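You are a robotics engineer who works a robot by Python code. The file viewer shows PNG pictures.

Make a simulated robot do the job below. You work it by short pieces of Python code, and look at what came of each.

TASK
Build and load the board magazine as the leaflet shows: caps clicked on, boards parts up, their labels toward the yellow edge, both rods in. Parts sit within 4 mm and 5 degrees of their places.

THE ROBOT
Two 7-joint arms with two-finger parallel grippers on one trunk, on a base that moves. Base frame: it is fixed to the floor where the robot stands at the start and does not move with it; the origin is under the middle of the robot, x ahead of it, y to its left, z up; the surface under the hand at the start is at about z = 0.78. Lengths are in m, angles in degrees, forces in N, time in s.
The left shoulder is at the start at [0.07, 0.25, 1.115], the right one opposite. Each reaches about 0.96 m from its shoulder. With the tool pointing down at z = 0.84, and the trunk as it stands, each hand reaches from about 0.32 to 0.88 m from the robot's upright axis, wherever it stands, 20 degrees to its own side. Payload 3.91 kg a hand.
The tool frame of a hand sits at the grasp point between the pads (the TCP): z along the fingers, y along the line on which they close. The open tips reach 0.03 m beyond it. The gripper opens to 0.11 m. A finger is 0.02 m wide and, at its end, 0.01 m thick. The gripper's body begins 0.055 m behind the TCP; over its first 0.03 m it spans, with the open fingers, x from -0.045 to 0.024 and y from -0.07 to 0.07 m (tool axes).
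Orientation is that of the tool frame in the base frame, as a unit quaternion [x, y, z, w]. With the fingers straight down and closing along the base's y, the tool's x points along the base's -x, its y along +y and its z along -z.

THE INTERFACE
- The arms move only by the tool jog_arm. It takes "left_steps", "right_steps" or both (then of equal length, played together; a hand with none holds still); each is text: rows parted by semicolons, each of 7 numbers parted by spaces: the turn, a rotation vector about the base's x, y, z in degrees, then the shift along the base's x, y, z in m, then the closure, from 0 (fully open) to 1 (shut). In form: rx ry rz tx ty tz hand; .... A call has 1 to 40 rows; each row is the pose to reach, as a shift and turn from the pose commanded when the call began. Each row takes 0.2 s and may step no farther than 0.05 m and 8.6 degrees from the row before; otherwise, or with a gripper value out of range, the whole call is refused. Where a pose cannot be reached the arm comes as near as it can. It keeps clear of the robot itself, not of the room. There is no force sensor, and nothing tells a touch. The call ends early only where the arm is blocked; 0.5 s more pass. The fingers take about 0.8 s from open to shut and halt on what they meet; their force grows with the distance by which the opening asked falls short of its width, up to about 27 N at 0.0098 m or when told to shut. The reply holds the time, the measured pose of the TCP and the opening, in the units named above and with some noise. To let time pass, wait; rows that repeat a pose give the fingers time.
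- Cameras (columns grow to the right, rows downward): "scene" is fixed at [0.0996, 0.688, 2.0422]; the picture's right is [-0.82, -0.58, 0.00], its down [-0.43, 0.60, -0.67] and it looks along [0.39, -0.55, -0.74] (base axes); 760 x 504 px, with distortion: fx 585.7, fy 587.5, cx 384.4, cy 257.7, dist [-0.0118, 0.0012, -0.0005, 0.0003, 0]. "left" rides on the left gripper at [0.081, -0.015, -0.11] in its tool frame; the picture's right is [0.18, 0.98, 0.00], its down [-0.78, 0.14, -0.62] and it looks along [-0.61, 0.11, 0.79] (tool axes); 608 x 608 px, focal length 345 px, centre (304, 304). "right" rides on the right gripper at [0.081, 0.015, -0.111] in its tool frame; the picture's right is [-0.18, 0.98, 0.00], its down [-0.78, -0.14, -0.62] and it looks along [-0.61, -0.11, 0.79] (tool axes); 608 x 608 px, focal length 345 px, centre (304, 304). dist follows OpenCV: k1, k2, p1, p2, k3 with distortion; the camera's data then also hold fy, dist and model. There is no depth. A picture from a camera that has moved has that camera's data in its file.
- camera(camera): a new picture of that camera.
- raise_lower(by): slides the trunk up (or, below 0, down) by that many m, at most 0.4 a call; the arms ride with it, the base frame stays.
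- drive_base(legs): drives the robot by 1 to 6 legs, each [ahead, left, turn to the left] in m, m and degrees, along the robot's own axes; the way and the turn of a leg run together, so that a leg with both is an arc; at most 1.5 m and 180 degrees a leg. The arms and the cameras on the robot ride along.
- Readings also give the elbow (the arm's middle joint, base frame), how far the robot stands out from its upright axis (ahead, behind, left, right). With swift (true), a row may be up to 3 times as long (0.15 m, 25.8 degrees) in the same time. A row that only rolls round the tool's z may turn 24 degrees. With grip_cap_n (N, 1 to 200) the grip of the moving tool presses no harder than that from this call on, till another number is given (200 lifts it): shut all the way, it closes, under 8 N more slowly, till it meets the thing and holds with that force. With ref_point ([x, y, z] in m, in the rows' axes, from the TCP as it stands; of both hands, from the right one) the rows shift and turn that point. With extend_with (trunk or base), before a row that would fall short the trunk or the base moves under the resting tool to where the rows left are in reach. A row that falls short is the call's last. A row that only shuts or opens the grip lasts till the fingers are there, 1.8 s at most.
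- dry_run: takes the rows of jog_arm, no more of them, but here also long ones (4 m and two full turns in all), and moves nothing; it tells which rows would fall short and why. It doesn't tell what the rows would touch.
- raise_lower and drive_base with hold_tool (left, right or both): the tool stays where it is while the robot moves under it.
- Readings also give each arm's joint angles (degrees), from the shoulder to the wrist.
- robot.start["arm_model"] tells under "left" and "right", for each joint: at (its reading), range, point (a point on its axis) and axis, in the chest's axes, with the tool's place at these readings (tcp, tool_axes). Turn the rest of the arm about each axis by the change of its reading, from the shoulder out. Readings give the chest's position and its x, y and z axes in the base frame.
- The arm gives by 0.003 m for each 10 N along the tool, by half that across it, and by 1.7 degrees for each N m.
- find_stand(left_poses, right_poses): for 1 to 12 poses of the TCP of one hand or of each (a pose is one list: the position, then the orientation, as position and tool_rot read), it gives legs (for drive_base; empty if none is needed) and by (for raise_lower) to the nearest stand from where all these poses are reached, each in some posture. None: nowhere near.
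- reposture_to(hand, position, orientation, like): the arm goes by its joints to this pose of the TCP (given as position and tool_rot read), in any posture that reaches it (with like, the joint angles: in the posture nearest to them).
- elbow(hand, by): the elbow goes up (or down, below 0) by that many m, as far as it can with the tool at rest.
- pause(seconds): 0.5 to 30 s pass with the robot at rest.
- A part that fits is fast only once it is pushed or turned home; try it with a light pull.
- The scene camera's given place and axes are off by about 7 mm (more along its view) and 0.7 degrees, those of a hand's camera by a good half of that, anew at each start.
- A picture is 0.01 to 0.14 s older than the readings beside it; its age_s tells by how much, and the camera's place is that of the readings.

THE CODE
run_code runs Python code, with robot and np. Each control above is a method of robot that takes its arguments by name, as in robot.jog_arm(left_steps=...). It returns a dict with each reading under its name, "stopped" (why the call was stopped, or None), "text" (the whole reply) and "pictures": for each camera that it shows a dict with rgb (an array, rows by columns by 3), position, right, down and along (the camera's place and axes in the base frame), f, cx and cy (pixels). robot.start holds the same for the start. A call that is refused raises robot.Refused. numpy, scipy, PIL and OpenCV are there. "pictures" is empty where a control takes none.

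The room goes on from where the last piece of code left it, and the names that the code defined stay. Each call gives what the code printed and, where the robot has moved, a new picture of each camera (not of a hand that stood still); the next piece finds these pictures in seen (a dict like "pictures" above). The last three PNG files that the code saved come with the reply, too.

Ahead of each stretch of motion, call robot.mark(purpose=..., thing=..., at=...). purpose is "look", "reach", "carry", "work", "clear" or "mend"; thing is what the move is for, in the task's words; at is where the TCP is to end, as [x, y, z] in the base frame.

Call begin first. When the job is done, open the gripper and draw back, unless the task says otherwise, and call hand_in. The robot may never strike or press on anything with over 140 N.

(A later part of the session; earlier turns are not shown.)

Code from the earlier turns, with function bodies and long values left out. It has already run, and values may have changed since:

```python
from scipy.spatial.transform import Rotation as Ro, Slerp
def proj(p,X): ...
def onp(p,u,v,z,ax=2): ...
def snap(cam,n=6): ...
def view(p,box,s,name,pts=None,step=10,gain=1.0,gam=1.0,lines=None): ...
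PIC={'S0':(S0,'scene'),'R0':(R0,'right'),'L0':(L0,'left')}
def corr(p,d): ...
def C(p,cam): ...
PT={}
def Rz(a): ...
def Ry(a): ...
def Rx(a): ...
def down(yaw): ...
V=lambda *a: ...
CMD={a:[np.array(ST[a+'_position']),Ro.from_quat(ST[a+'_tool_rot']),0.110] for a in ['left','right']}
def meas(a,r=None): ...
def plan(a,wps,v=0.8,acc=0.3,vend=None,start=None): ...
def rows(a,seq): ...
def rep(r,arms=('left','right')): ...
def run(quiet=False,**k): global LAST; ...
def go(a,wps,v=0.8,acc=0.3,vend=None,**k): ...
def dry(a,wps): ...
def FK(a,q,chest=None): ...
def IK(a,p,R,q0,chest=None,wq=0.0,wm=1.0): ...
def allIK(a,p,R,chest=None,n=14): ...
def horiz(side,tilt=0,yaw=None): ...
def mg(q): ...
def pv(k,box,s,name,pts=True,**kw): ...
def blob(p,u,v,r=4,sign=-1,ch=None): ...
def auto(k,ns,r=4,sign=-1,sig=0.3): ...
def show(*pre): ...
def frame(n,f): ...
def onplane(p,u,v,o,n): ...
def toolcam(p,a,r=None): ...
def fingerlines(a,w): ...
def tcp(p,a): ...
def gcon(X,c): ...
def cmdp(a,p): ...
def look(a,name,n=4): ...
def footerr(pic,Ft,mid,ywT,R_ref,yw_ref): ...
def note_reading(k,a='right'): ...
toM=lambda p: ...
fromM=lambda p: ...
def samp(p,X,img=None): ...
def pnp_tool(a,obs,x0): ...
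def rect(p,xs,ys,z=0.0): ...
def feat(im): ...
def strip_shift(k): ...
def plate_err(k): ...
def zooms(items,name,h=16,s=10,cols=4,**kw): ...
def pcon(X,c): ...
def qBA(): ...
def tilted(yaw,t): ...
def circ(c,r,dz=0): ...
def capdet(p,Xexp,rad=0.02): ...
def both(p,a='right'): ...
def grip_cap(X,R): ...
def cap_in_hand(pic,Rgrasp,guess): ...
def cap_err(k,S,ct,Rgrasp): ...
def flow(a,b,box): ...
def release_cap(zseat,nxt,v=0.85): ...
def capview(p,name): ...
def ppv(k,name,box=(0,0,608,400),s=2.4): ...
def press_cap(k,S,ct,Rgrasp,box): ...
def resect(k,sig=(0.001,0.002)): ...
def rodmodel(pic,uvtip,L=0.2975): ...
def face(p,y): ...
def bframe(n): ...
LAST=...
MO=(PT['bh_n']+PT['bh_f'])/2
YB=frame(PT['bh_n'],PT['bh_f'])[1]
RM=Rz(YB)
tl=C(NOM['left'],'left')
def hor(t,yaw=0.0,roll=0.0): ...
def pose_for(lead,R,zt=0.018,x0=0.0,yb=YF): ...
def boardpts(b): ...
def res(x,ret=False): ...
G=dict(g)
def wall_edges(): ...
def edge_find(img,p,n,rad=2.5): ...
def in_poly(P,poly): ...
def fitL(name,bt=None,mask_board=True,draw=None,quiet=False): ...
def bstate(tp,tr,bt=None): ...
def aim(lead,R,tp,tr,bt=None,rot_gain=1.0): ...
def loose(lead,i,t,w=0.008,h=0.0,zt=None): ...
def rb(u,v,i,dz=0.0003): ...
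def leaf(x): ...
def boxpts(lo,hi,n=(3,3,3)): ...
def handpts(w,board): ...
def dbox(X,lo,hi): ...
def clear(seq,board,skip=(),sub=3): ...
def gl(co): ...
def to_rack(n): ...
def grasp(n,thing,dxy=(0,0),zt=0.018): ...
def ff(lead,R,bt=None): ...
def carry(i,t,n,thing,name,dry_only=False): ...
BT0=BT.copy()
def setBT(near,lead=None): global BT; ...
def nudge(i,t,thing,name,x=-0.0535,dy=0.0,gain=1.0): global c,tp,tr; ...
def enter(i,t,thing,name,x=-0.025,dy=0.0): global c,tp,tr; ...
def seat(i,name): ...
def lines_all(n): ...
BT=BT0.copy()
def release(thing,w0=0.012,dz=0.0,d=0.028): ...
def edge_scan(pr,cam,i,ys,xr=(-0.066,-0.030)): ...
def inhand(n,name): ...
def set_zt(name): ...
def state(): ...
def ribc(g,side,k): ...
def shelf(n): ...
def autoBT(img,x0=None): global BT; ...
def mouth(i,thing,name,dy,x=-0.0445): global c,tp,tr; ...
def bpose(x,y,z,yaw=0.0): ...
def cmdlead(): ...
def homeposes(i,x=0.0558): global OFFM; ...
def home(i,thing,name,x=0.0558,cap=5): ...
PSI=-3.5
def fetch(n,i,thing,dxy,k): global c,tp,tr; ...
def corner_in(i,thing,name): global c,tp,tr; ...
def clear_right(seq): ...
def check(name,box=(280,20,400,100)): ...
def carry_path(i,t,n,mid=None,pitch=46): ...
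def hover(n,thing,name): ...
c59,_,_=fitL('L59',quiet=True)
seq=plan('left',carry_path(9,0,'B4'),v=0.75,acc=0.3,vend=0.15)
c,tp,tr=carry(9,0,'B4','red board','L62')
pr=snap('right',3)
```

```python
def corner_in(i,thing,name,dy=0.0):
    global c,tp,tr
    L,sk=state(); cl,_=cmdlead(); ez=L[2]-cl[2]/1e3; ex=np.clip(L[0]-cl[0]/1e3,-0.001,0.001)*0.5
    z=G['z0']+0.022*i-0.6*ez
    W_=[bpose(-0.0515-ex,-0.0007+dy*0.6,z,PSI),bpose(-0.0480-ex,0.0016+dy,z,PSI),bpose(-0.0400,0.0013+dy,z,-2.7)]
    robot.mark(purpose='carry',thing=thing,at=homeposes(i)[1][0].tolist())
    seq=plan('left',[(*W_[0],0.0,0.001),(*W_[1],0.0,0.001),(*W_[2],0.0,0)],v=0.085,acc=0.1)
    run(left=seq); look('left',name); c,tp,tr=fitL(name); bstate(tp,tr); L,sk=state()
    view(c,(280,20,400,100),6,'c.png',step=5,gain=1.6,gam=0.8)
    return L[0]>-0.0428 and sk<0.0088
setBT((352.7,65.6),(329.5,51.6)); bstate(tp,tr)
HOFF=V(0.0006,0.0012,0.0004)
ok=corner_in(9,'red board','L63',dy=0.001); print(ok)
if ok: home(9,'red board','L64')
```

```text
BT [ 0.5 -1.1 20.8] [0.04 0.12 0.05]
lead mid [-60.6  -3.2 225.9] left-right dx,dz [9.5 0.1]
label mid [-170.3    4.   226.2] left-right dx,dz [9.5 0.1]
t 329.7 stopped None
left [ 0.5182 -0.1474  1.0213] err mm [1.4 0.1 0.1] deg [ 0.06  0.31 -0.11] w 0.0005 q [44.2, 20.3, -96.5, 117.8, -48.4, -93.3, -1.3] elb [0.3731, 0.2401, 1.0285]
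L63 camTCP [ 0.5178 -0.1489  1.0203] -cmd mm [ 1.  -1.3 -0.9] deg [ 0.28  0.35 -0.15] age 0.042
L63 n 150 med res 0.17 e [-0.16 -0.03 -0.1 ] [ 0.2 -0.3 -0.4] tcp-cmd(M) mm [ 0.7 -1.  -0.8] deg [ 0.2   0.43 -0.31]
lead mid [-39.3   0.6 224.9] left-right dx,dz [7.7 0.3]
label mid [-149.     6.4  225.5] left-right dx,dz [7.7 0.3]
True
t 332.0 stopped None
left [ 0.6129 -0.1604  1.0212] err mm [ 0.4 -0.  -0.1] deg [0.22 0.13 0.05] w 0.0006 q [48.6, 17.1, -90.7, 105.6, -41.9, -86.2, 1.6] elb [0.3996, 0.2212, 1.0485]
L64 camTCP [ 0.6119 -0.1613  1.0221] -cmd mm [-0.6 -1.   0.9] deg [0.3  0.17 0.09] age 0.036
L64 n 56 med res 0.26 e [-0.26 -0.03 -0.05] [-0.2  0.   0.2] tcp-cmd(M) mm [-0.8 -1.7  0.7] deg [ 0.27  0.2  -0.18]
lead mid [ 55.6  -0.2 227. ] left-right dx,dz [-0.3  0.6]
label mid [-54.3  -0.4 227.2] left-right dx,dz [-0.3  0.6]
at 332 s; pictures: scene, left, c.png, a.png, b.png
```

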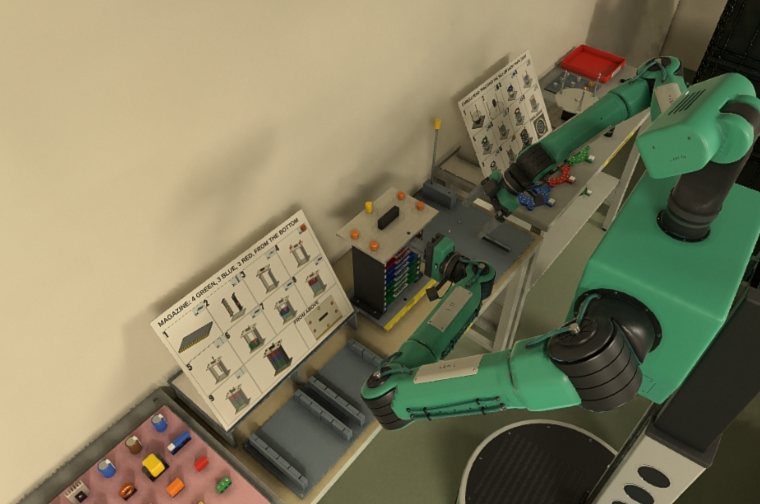

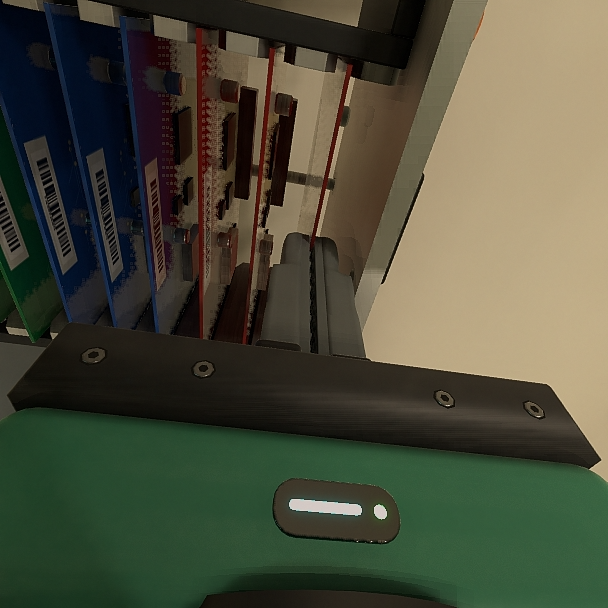

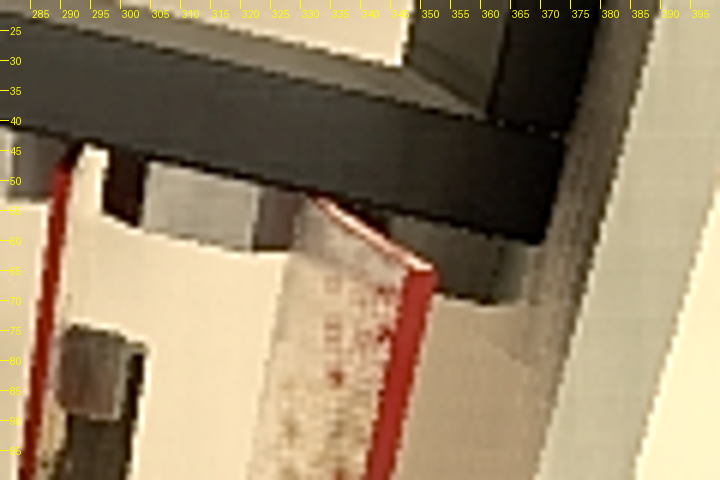

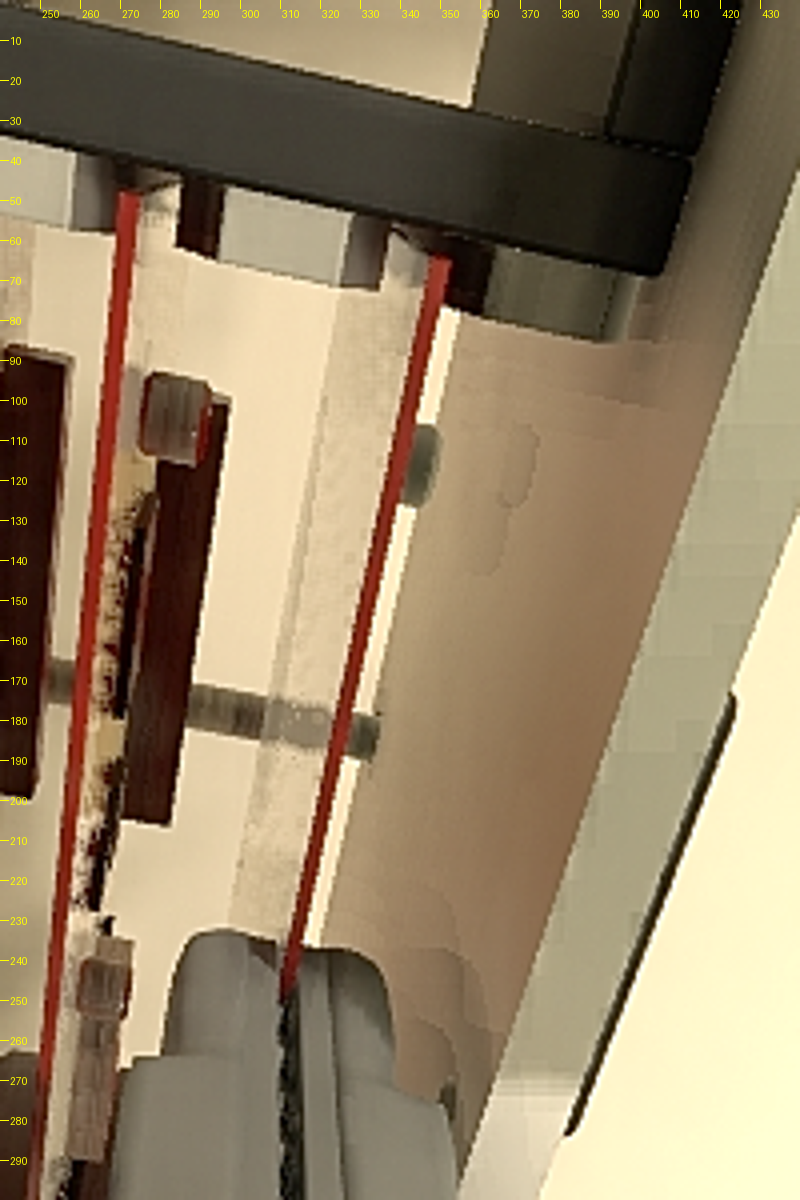

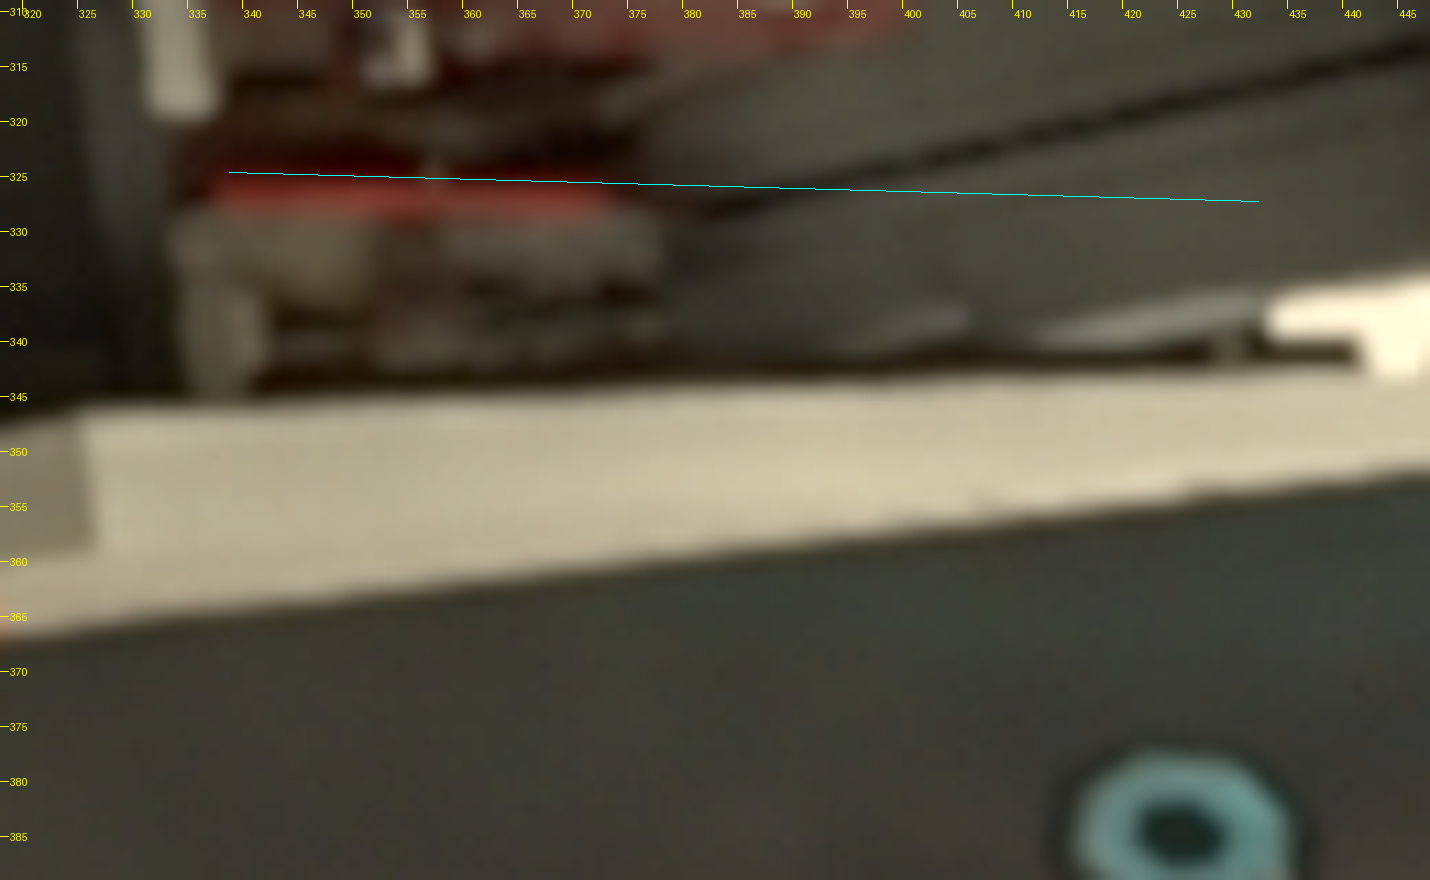

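```python
p,R,w=CMD['left']; p1=p+V(0,0,-0.0007); q=p1+RM.apply([-0.050,0,-0.0008])
robot.mark(purpose='clear',thing='red board',at=q.tolist())
run(left=[(p1,R,0.008)]+plan('left',[(q,R,None)],v=0.5,acc=0.2,start=(p1,R,0.008)),grip_cap_n=200)
look('left','L65'); c,tp,tr=fitL('L65',mask_board=False); view(c,(100,0,440,360),3.5,'a.png',step=10,gain=1.4,gam=0.85)
shelf(10)
print(CMD['right'], LAST['right_joint angles'])
```

```text
t 333.9 stopped None
left [ 0.5632 -0.1578  1.0206] err mm [ 0.6 -0.3  0.8] deg [0.22 0.13 0.05] w 0.0074 q [45.8, 17.8, -93.1, 111.3, -45.3, -91.5, -0.4] elb [0.385, 0.2258, 1.0357]
L65 camTCP [ 0.5637 -0.1566  1.0195] -cmd mm [ 1.1  0.9 -0.2] deg [0.25 0.27 0.04] age 0.045
L65 n 134 med res 0.15 e [-0.2  -0.15  0.01] [0.7 1.  0.3] tcp-cmd(M) mm [ 0.3 -0.4  0.4] deg [ 0.34  0.35 -0.18]
[array([ 0.53, -0.34,  1.03]), Rotation.from_matrix(array([[-0.5417, -0.7071,  0.4545],
                            [-0.5417,  0.7071,  0.4545],
                            [-0.6428, -0.    , -0.766 ]])), 0.11] [90.2, 66.7, -114.1, 130.7, -129.7, 36.4, -143.9]
at 334 s; pictures: scene, left, a.png, b.png
```

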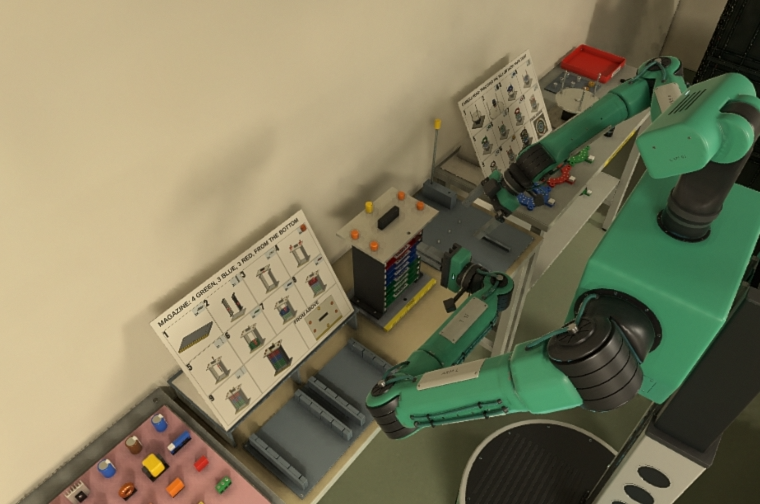

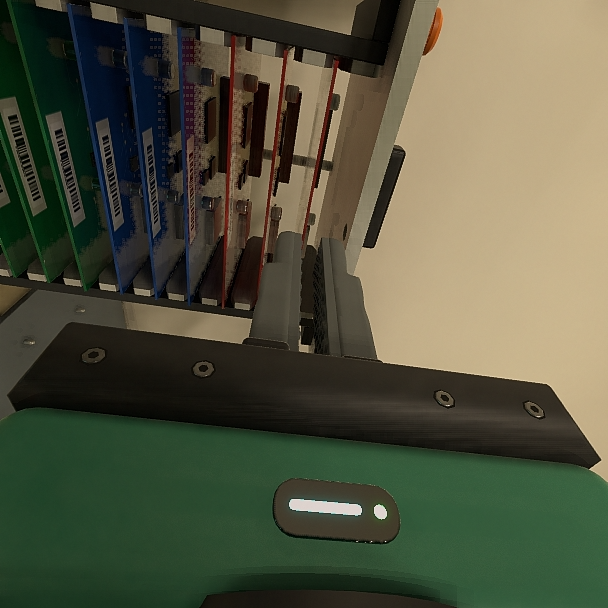

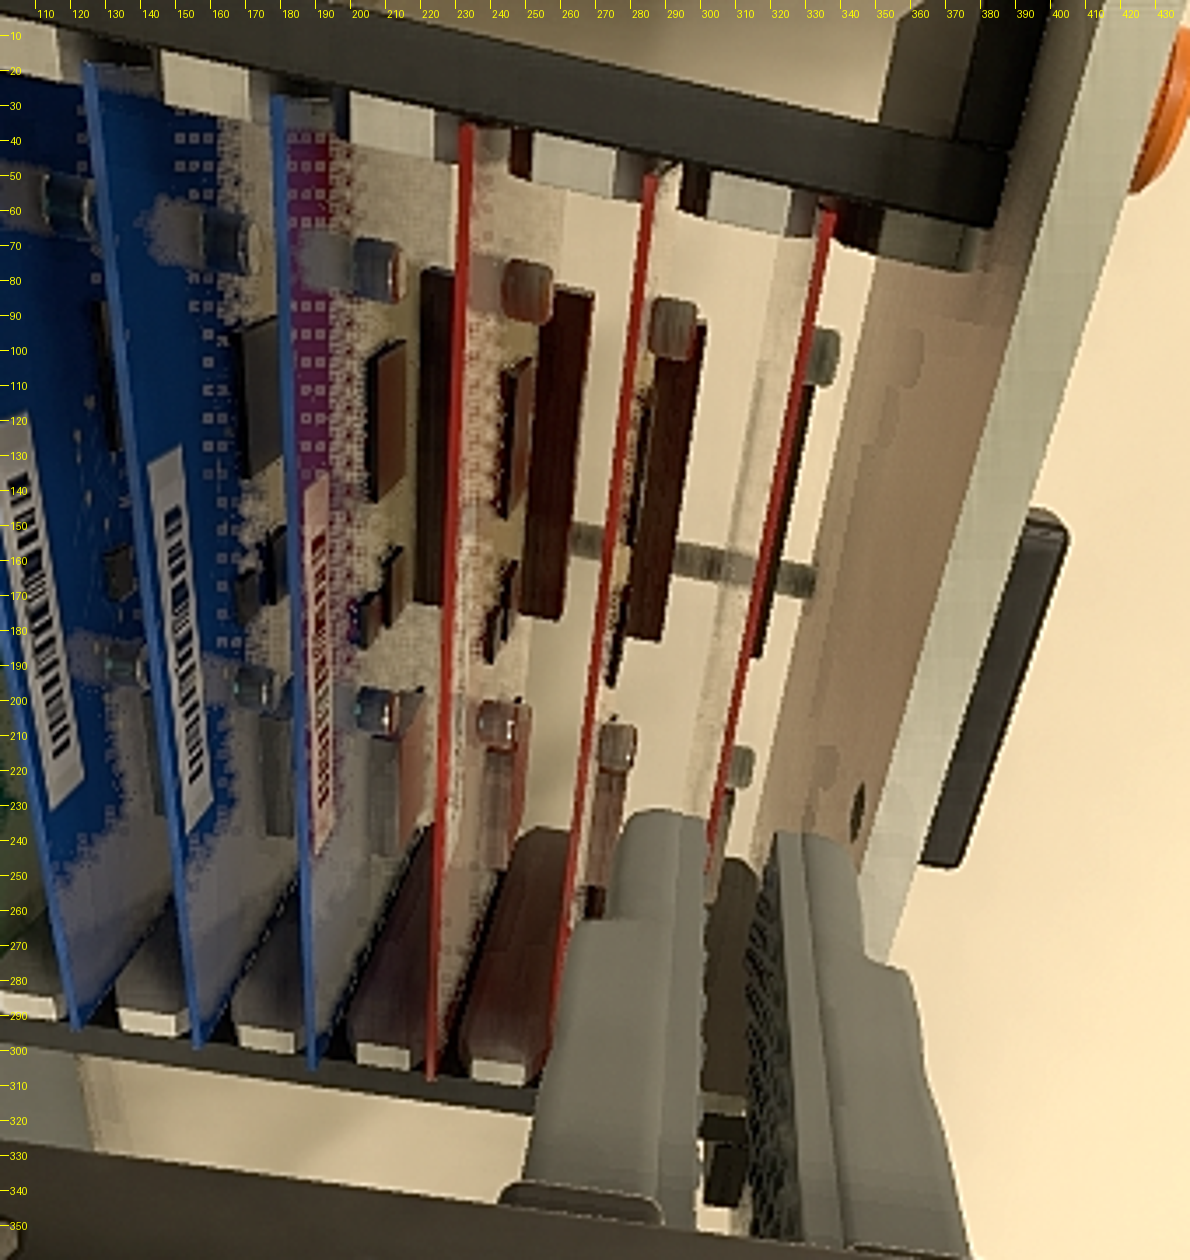

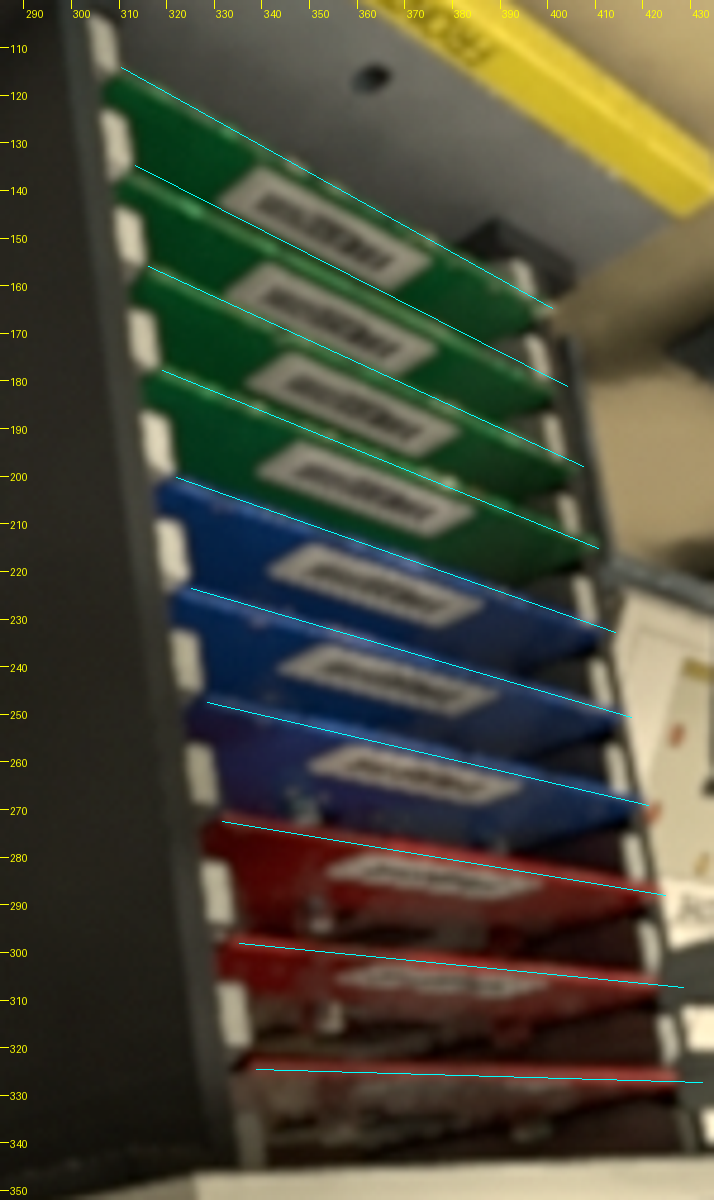

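```python
T2=V(0.8003,-0.5733,1.0712); U2=T2-V(0.8077,-0.5725,0.833); U2/=np.linalg.norm(U2); print(U2)
RG=tilted(YB,15); zt_=RG.apply([0,0,1])
PG=T2-U2*0.0085-zt_*(0.030-0.0088); print(PG)
PH=PG-zt_*0.012+V(0,0,0.030)
rot_plumb=Ro.align_vectors([[0,0,1]],[U2])[0]; RP=rot_plumb*RG
tip_t=RG.inv().apply(T2-U2*0.286-PG); top_t=RG.inv().apply(T2-PG); print(tip_t,top_t)
HOLE=fromM([-0.0612,0.0003,0.2538]); print(HOLE,PT['Ph_n'],PT['bh_n'])
def rodpose(tip,R=None): R=R or RP; return np.array(tip)-R.apply(tip_t)
wr=[(V(0.66,-0.49,1.13),tilted(12,22),0.06,0.08),(PH,RG,0.045)]
seqR=plan('right',wr,v=0.8,acc=0.3)
chain=wr+[(PG,RG,0.03),(PG+U2*0.08,RG,0),(V(0.75,-0.50,1.30),RP,0),(rodpose(HOLE+V(0,-0.13,0.04)),RP,0),(rodpose(HOLE+V(0,0,0.012)),RP,0),(rodpose(HOLE+V(0,0,-0.13)),RP,0),(rodpose(HOLE+V(0,0,-0.262)),RP,0)]
dry('right',chain)
for (x,y,z,yaw,pt) in [(-0.17,0.08,0.28,-32,22),(-0.165,0.07,0.28,-28,12),(-0.16,0.06,0.275,-25,10)]:
    wl=[(fromM([-0.135,0.01,0.232]),hor(2,-3),0.008,0.02),(fromM([x,y,z]),hor(pt,yaw),0.02)]
    seqL=plan('left',wl,v=0.6,acc=0.3); print(robot.dry_run(left_steps=rows('left',seqL))['text'][:200]); clear(seqL,False)
    P_,R_=wl[-1][:2]; cam=dict(tl); cam['position']=P_+R_.apply(tl['position'])
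    for k in ('right','down','along'): cam[k]=R_.apply(tl[k])
    print((toM(cam['position'])).round(3),proj(cam,[HOLE,PT['bh_n'],HOLE+V(0,0,0.03)]).round())
```

```text
[-0.0311 -0.0034  0.9995]
[ 0.7951 -0.573   1.0832]
[0.0635 0.0014 0.2913] [-0.0019 -0.      0.0129]
[ 0.6256 -0.162   1.0475] [ 0.624  -0.1631  1.0476] [ 0.6253 -0.1623  0.7938]
every row is in reach
every row is in reach
rows 10 {'fing-top': (23, 0)}
[-0.22   0.203  0.307] [[342. 200.]
 [ 72. 113.]
 [381. 213.]]
every row is in reach
rows 8 {'fing-top': (23, 0)}
[-0.226  0.191  0.288] [[306. 202.]
 [-17. 119.]
 [347. 212.]]
every row is in reach
rows 8 {'fing-top': (23, 0)}
[-0.227  0.177  0.279] [[304. 206.]
 [-42. 122.]
 [347. 217.]]
at 334 s; pictures: scene
```

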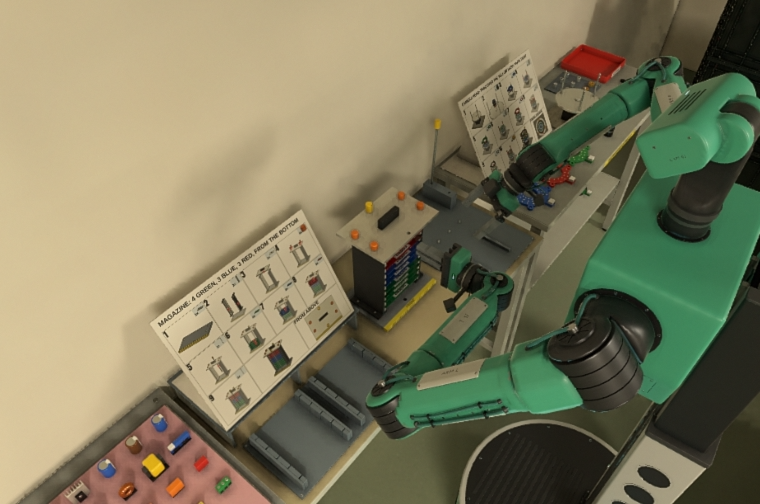

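```python
wl=[(fromM([-0.135,0.012,0.232]),hor(2,-3),0.008,0.02),(fromM([-0.178,0.09,0.28]),hor(23,-32),0.02)]
seqL=plan('left',wl,v=0.6,acc=0.3)
Q=wl[-1][0]+wl[-1][1].apply(np.vstack(list(handpts(0.02,False).values())))
HR=np.vstack(list(handpts(0.04,False).values())); HR=np.vstack([HR,HR*[1,-1,1]])
X=rodpose(HOLE+V(0,0,-0.262))+RP.apply(HR); print('gap',np.linalg.norm(X[:,None]-Q[None],axis=2).min())
for p_,R_,w_ in seqR:
    M=toM(p_+R_.apply(np.vstack(list(handpts(w_,False).values())))); print(round(dbox(M,(-.075,-.11,0),(.075,.11,.28)).min(),3),round(M[:,0].max(),3),end=' | ')
print('wall at M x',toM([0.846,-0.57,1.1]))
n=max(len(seqL),len(seqR)); sL=seqL+[seqL[-1]]*(n-len(seqL)); sR=seqR+[seqR[-1]]*(n-len(seqR))
t_=robot.dry_run(left_steps=rows('left',sL),right_steps=rows('right',sR))['text']; print(t_); assert 'every row' in t_
robot.mark(purpose='reach',thing='front rod',at=PG.tolist())
run(left=seqL,right=seqR)
look('right','R44'); cr=C(*PIC['R44']); view(cr,(180,0,440,300),4,'a.png',pts=proj(cr,[T2,PT['rod2b'],T2-U2*0.023]),step=10,gain=1.2)
look('left','L66'); c,tp,tr=fitL('L66',mask_board=False); view(c,(20,0,440,330),3.4,'b.png',step=20,gain=1.4,gam=0.85,pts=proj(c,[HOLE,PT['bh_n']]))
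```

```text
gap 0.0450580505480605
0.076 -0.076 | 0.081 -0.065 | 0.071 -0.049 | 0.085 -0.031 | 0.114 -0.013 | 0.144 0.009 | 0.173 0.037 | 0.199 0.068 | 0.222 0.101 | 0.242 0.131 | 0.251 0.151 | 0.254 0.158 | wall at M x [ 0.1825 -0.3942  0.3063]
every row is in reach
t 336.7 stopped None
left [ 0.5138 -0.0656  1.0757] err mm [-0.4  0.1  2. ] deg [-0.15  0.05  0.07] w 0.0193 q [62.1, 48.2, -93.5, 138.3, -4.6, -58.1, -12.6] elb [0.357, 0.4065, 1.1727]
right [ 0.7925 -0.5714  1.1256] err mm [0.5 1.4 0.8] deg [ 0.11 -0.06 -0.13] w 0.0449 q [100.7, 48.4, -108.1, 68.6, -85.5, 69.2, -156.9] elb [0.3862, -0.6649, 1.3536]
R44 camTCP [ 0.795  -0.573   1.1261] -cmd mm [ 3.  -0.2  1.3] deg [0.09 0.01 0.02] age 0.036
L66 camTCP [ 0.5136 -0.0665  1.0757] -cmd mm [-0.6 -0.8  2. ] deg [ 0.07  0.04 -0.1 ] age 0.024
L66 n 195 med res 0.14 e [-0.14 -0.01 -0.02] [ 0.1 -1.1  0. ] tcp-cmd(M) mm [ 0.2 -0.6  1.8] deg [ 0.01  0.07 -0.23]
at 337 s; pictures: scene, right, left, a.png, b.png
```

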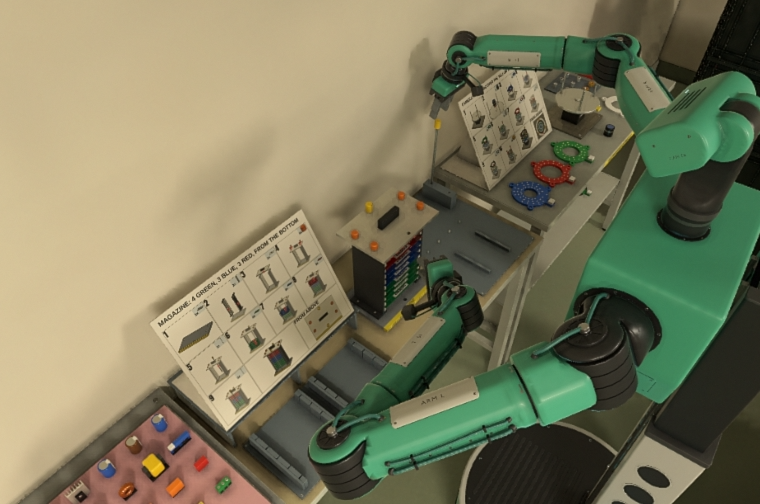

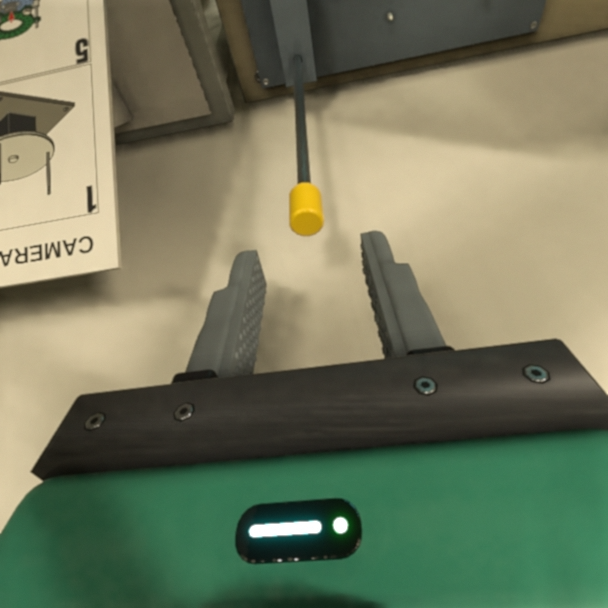

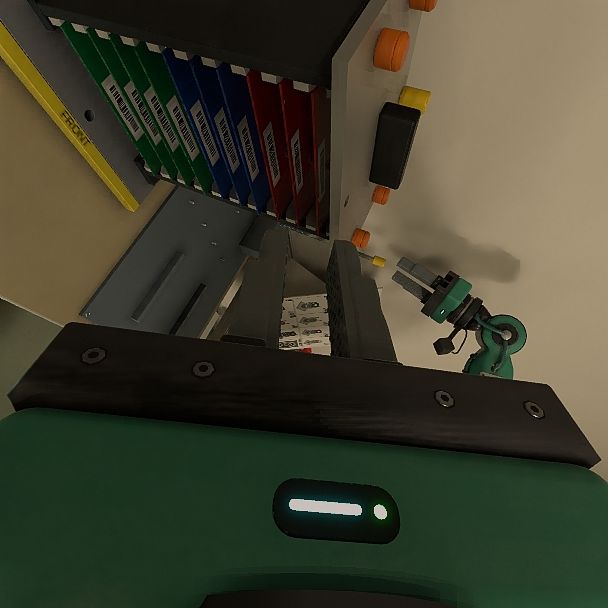

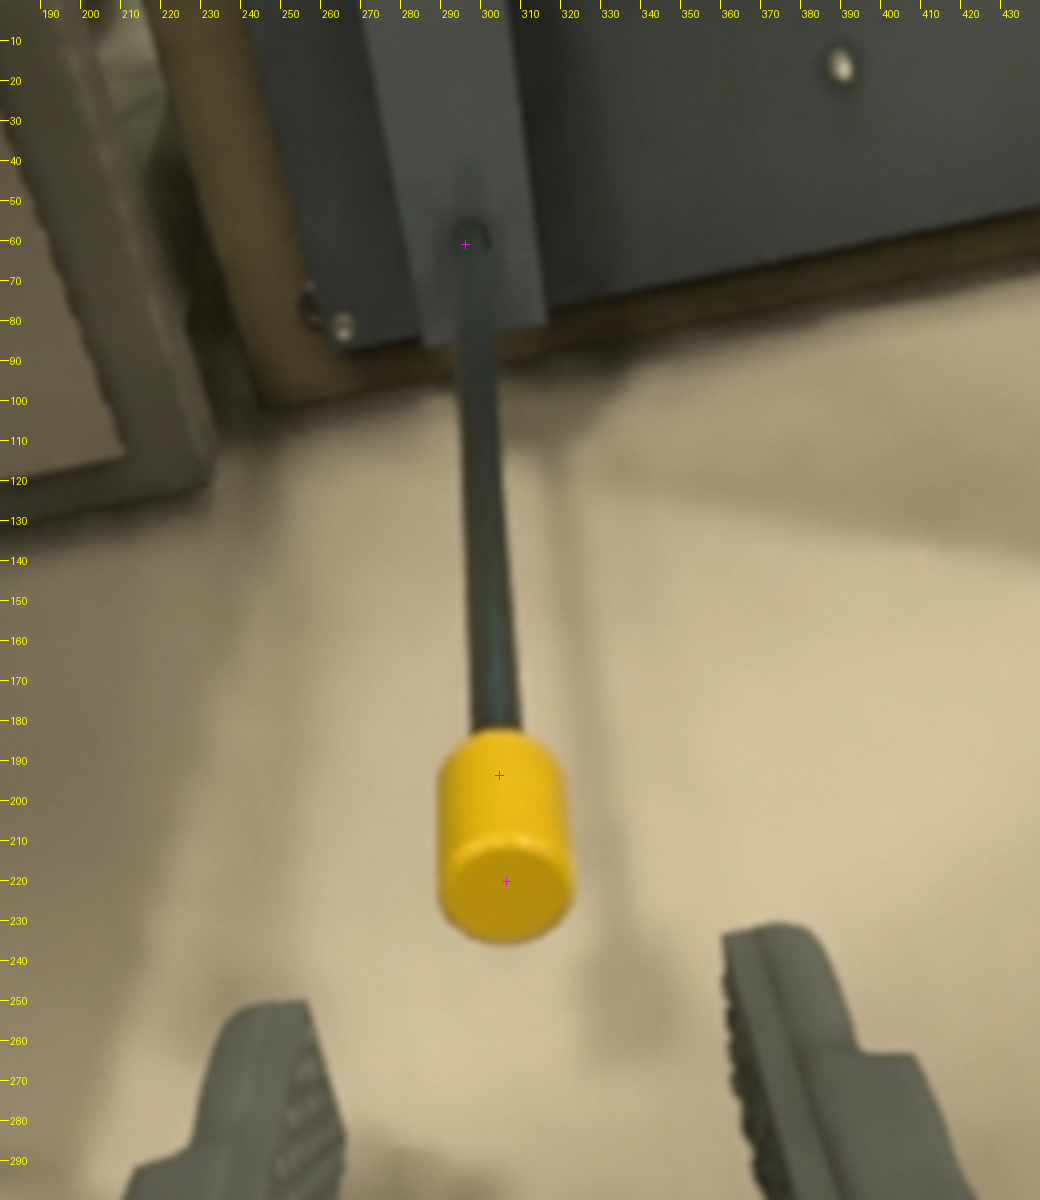

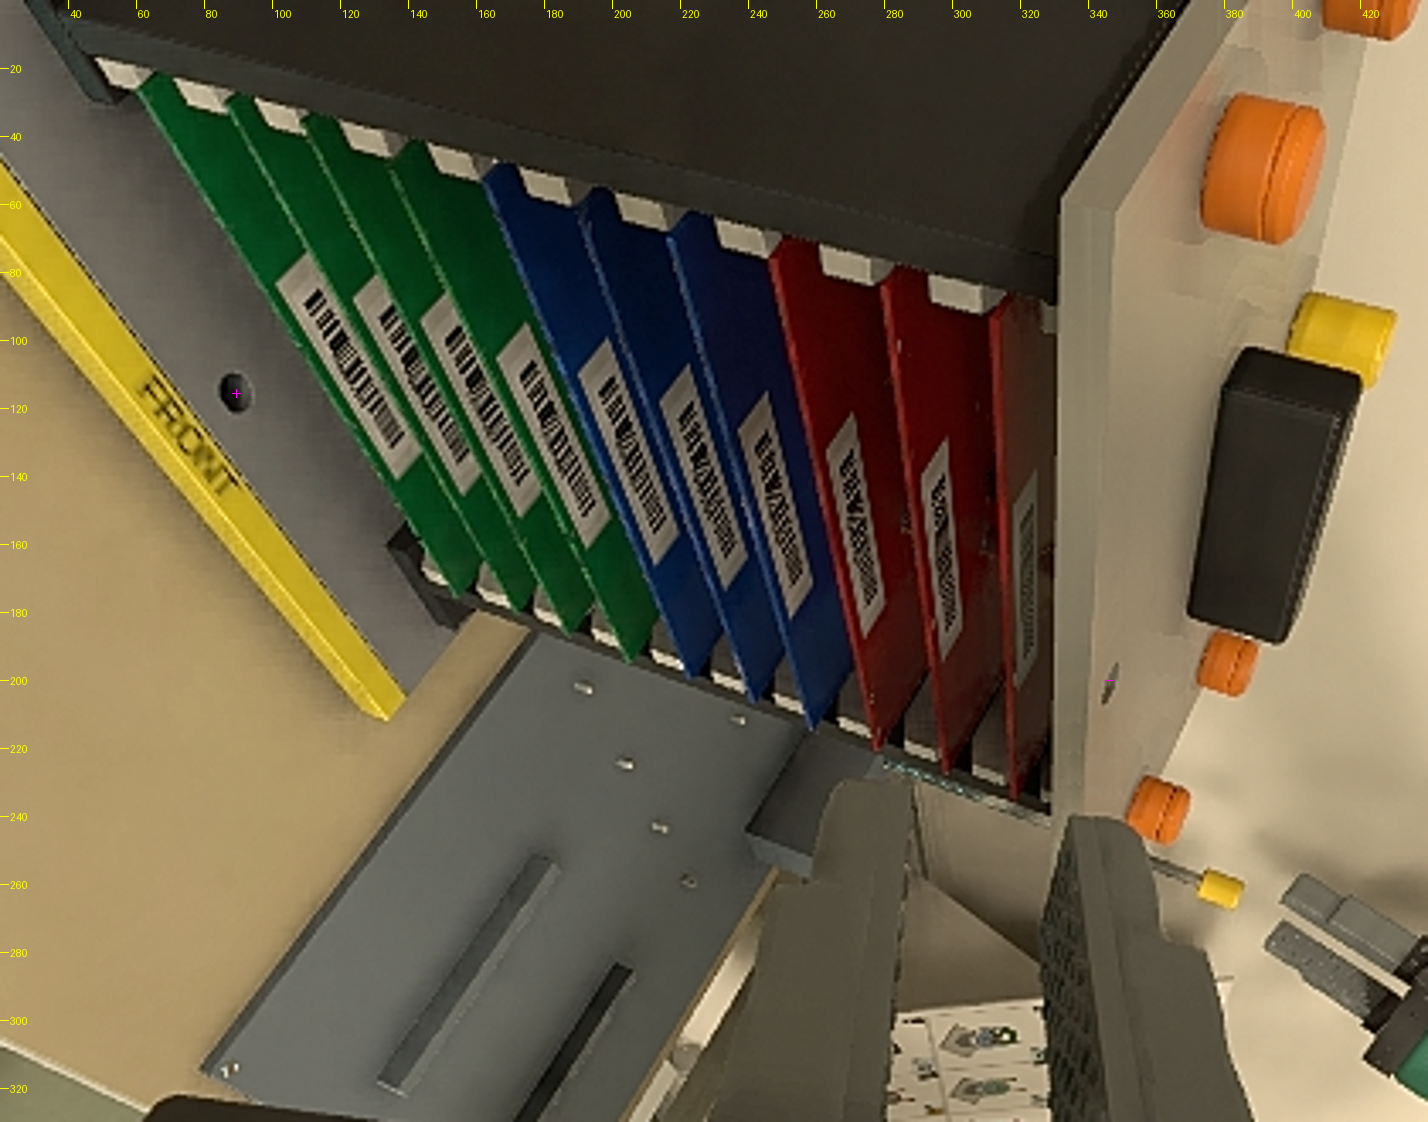

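```python
print(onp(cr,306.4,222.3,T2[2])-T2)
robot.mark(purpose='reach',thing='front rod',at=PG.tolist())
PGc=PG+V(-0.0005,-0.0003,-0.0005)
seq=plan('right',[(PGc,RG,0.032)],v=0.4,acc=0.2,vend=0.12)
run(right=seq+[(PGc,RG,0.0)])
look('right','R45'); cr=C(*PIC['R45']); view(cr,(230,20,400,320),4,'a.png',pts=proj(cr,[T2,PT['rod2b'],T2-U2*0.023]),step=10,gain=1.2)
pl=snap('left',3); view(pl,(340,230,460,320),8,'b.png',step=10,gain=1.3)
```

```text
[ 0.0012 -0.0004  0.    ]
t 338.5 stopped None
right [ 0.7952 -0.5731  1.0819] err mm [ 0.6  0.2 -0.8] deg [ 0.22  0.05 -0.12] w 0.0172 q [96.7, 47.9, -108.2, 67.5, -86.5, 65.5, -157.0] elb [0.3901, -0.662, 1.3327]
R45 camTCP [ 0.7971 -0.5742  1.0839] -cmd mm [ 2.5 -1.   1.2] deg [0.18 0.08 0.14] age 0.044
at 339 s; pictures: scene, right, a.png, b.png
```

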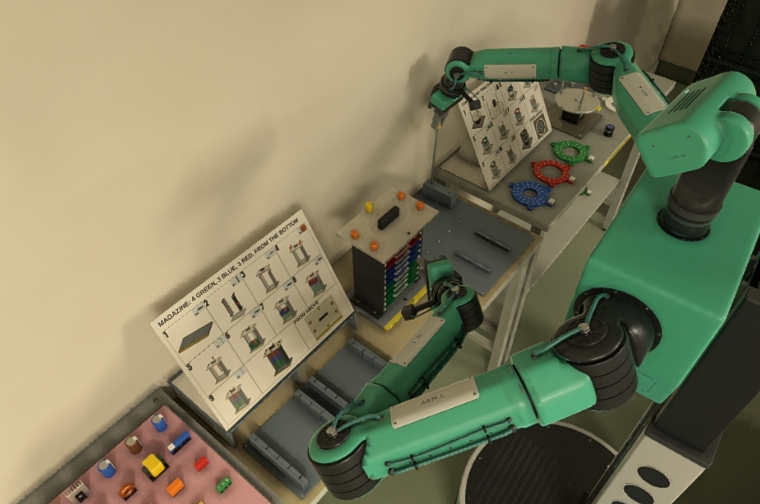

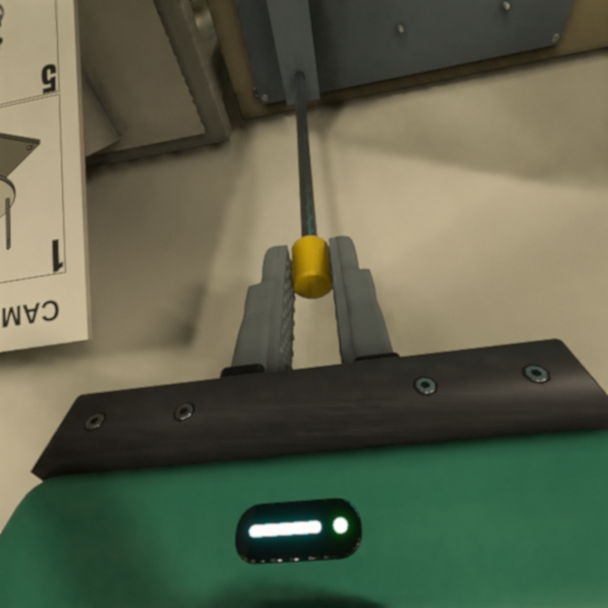

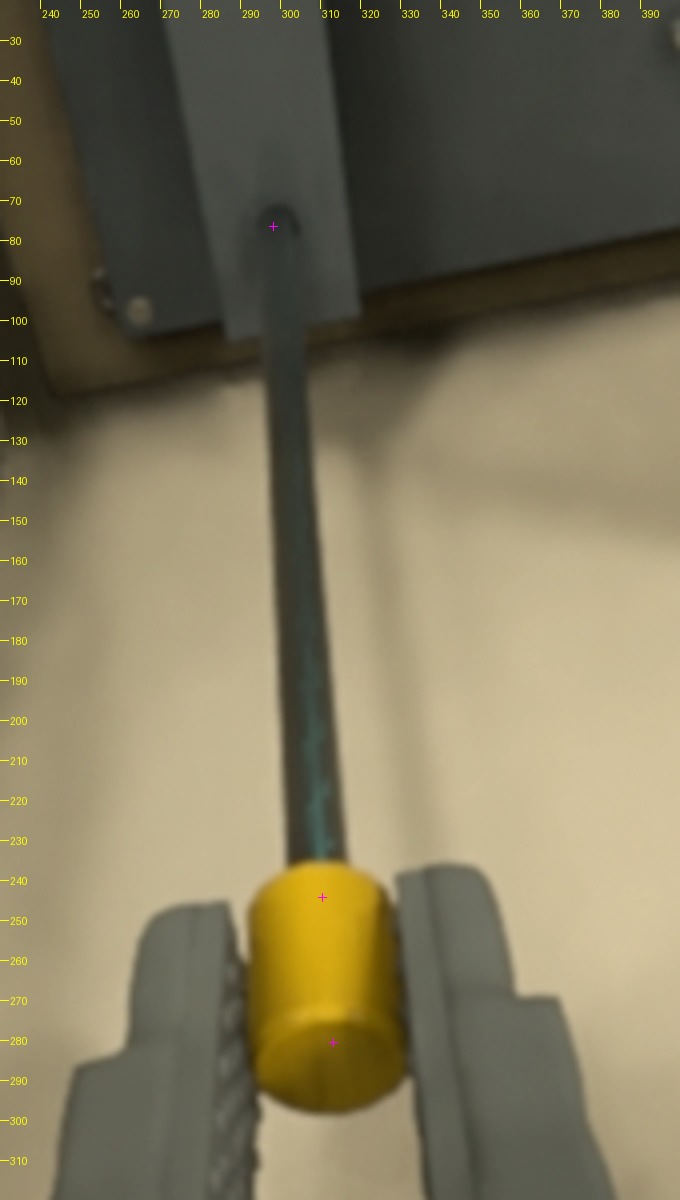

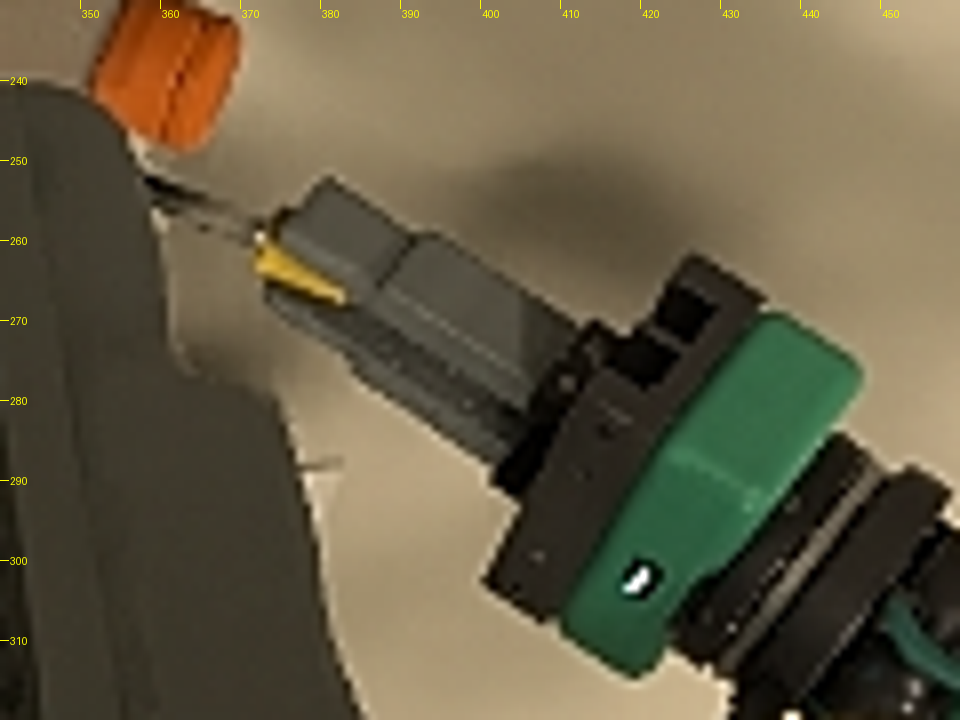

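```python
p,R,w=CMD['right']
wr=[(p+U2*0.085,RG,0,0.02),(rodpose(V(0.715,-0.44,1.05)),RP,0,0.08),(rodpose(V(0.625,-0.27,1.10)),RP,0,0.05),(rodpose(HOLE+V(0,0,0.035)),RP,0,0.012),(rodpose(HOLE+V(0,0,0.012)),RP,0)]
seq=plan('right',wr,v=0.7,acc=0.2,vend=0.1)
for p_,R_,_ in seq:
    t=p_+R_.apply(tip_t); print(t.round(3),round(dbox(toM([t]),(-.075,-.11,0),(.075,.11,.27))[0],3),end=' | ')
t_=robot.dry_run(right_steps=rows('right',seq))['text']; print(t_); assert 'every row' in t_
robot.mark(purpose='carry',thing='front rod',at=rodpose(HOLE+V(0,0,-0.263)).tolist())
run(right=seq)
look('right','R46'); cr=C(*PIC['R46'])
tipn=CMD['right'][0]+RP.apply(tip_t)
view(cr,(250,10,350,110),10,'a.png',pts=proj(cr,[HOLE,tipn]),step=5,gain=1.2)
look('left','L67'); c,tp,tr=fitL('L67',mask_board=False); view(c,(330,170,450,250),10,'b.png',step=5,gain=1.4,gam=0.85,pts=proj(c,[HOLE,tipn]))
```

```text
[ 0.808 -0.573  0.791] 0.297 | [ 0.808 -0.573  0.807] 0.297 | [ 0.807 -0.573  0.832] 0.297 | [ 0.805 -0.571  0.865] 0.295 | [ 0.794 -0.556  0.893] 0.279 | [ 0.782 -0.537  0.918] 0.259 | [ 0.769 -0.518  0.944] 0.239 | [ 0.756 -0.5    0.969] 0.22 | [ 0.743 -0.481  0.994] 0.201 | [ 0.729 -0.46   1.018] 0.181 | [ 0.715 -0.437  1.038] 0.159 | [ 0.7   -0.411  1.054] 0.134 | [ 0.685 -0.383  1.066] 0.107 | [ 0.67  -0.354  1.075] 0.08 | [ 0.654 -0.325  1.084] 0.055 | [ 0.64  -0.296  1.092] 0.036 | [ 0.63  -0.264  1.095] 0.031 | [ 0.626 -0.233  1.094] 0.03 | [ 0.625 -0.206  1.09 ] 0.026 | [ 0.625 -0.184  1.086] 0.022 | [ 0.626 -0.168  1.082] 0.019 | [ 0.626 -0.162  1.071] 0.008 | [ 0.626 -0.162  1.063] -0.001 | [ 0.626 -0.162  1.06 ] -0.004 | every row is in reach
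t 344.3 stopped None
right [ 0.6191 -0.162   1.3574] err mm [-1.6 -0.4 -0.3] deg [-0.35 -0.09 -0.1 ] w 0.0172 q [124.8, 20.1, -99.7, 91.7, -70.4, 88.7, -107.4] elb [0.4257, -0.4977, 1.5201]
R46 camTCP [ 0.6206 -0.1636  1.358 ] -cmd mm [-0.1 -1.9  0.3] deg [-0.3   0.04 -0.02] age 0.036
L67 camTCP [ 0.5141 -0.0656  1.0752] -cmd mm [-0.   0.1  1.4] deg [-0.08 -0.05 -0.02] age 0.024
L67 n 193 med res 0.16 e [-0.19 -0.13 -0.09] [ 0.1 -1.7 -0.7] tcp-cmd(M) mm [0.7 1.2 1. ] deg [-0.08  0.08 -0.23]
at 344 s; pictures: scene, right, a.png, b.png
```

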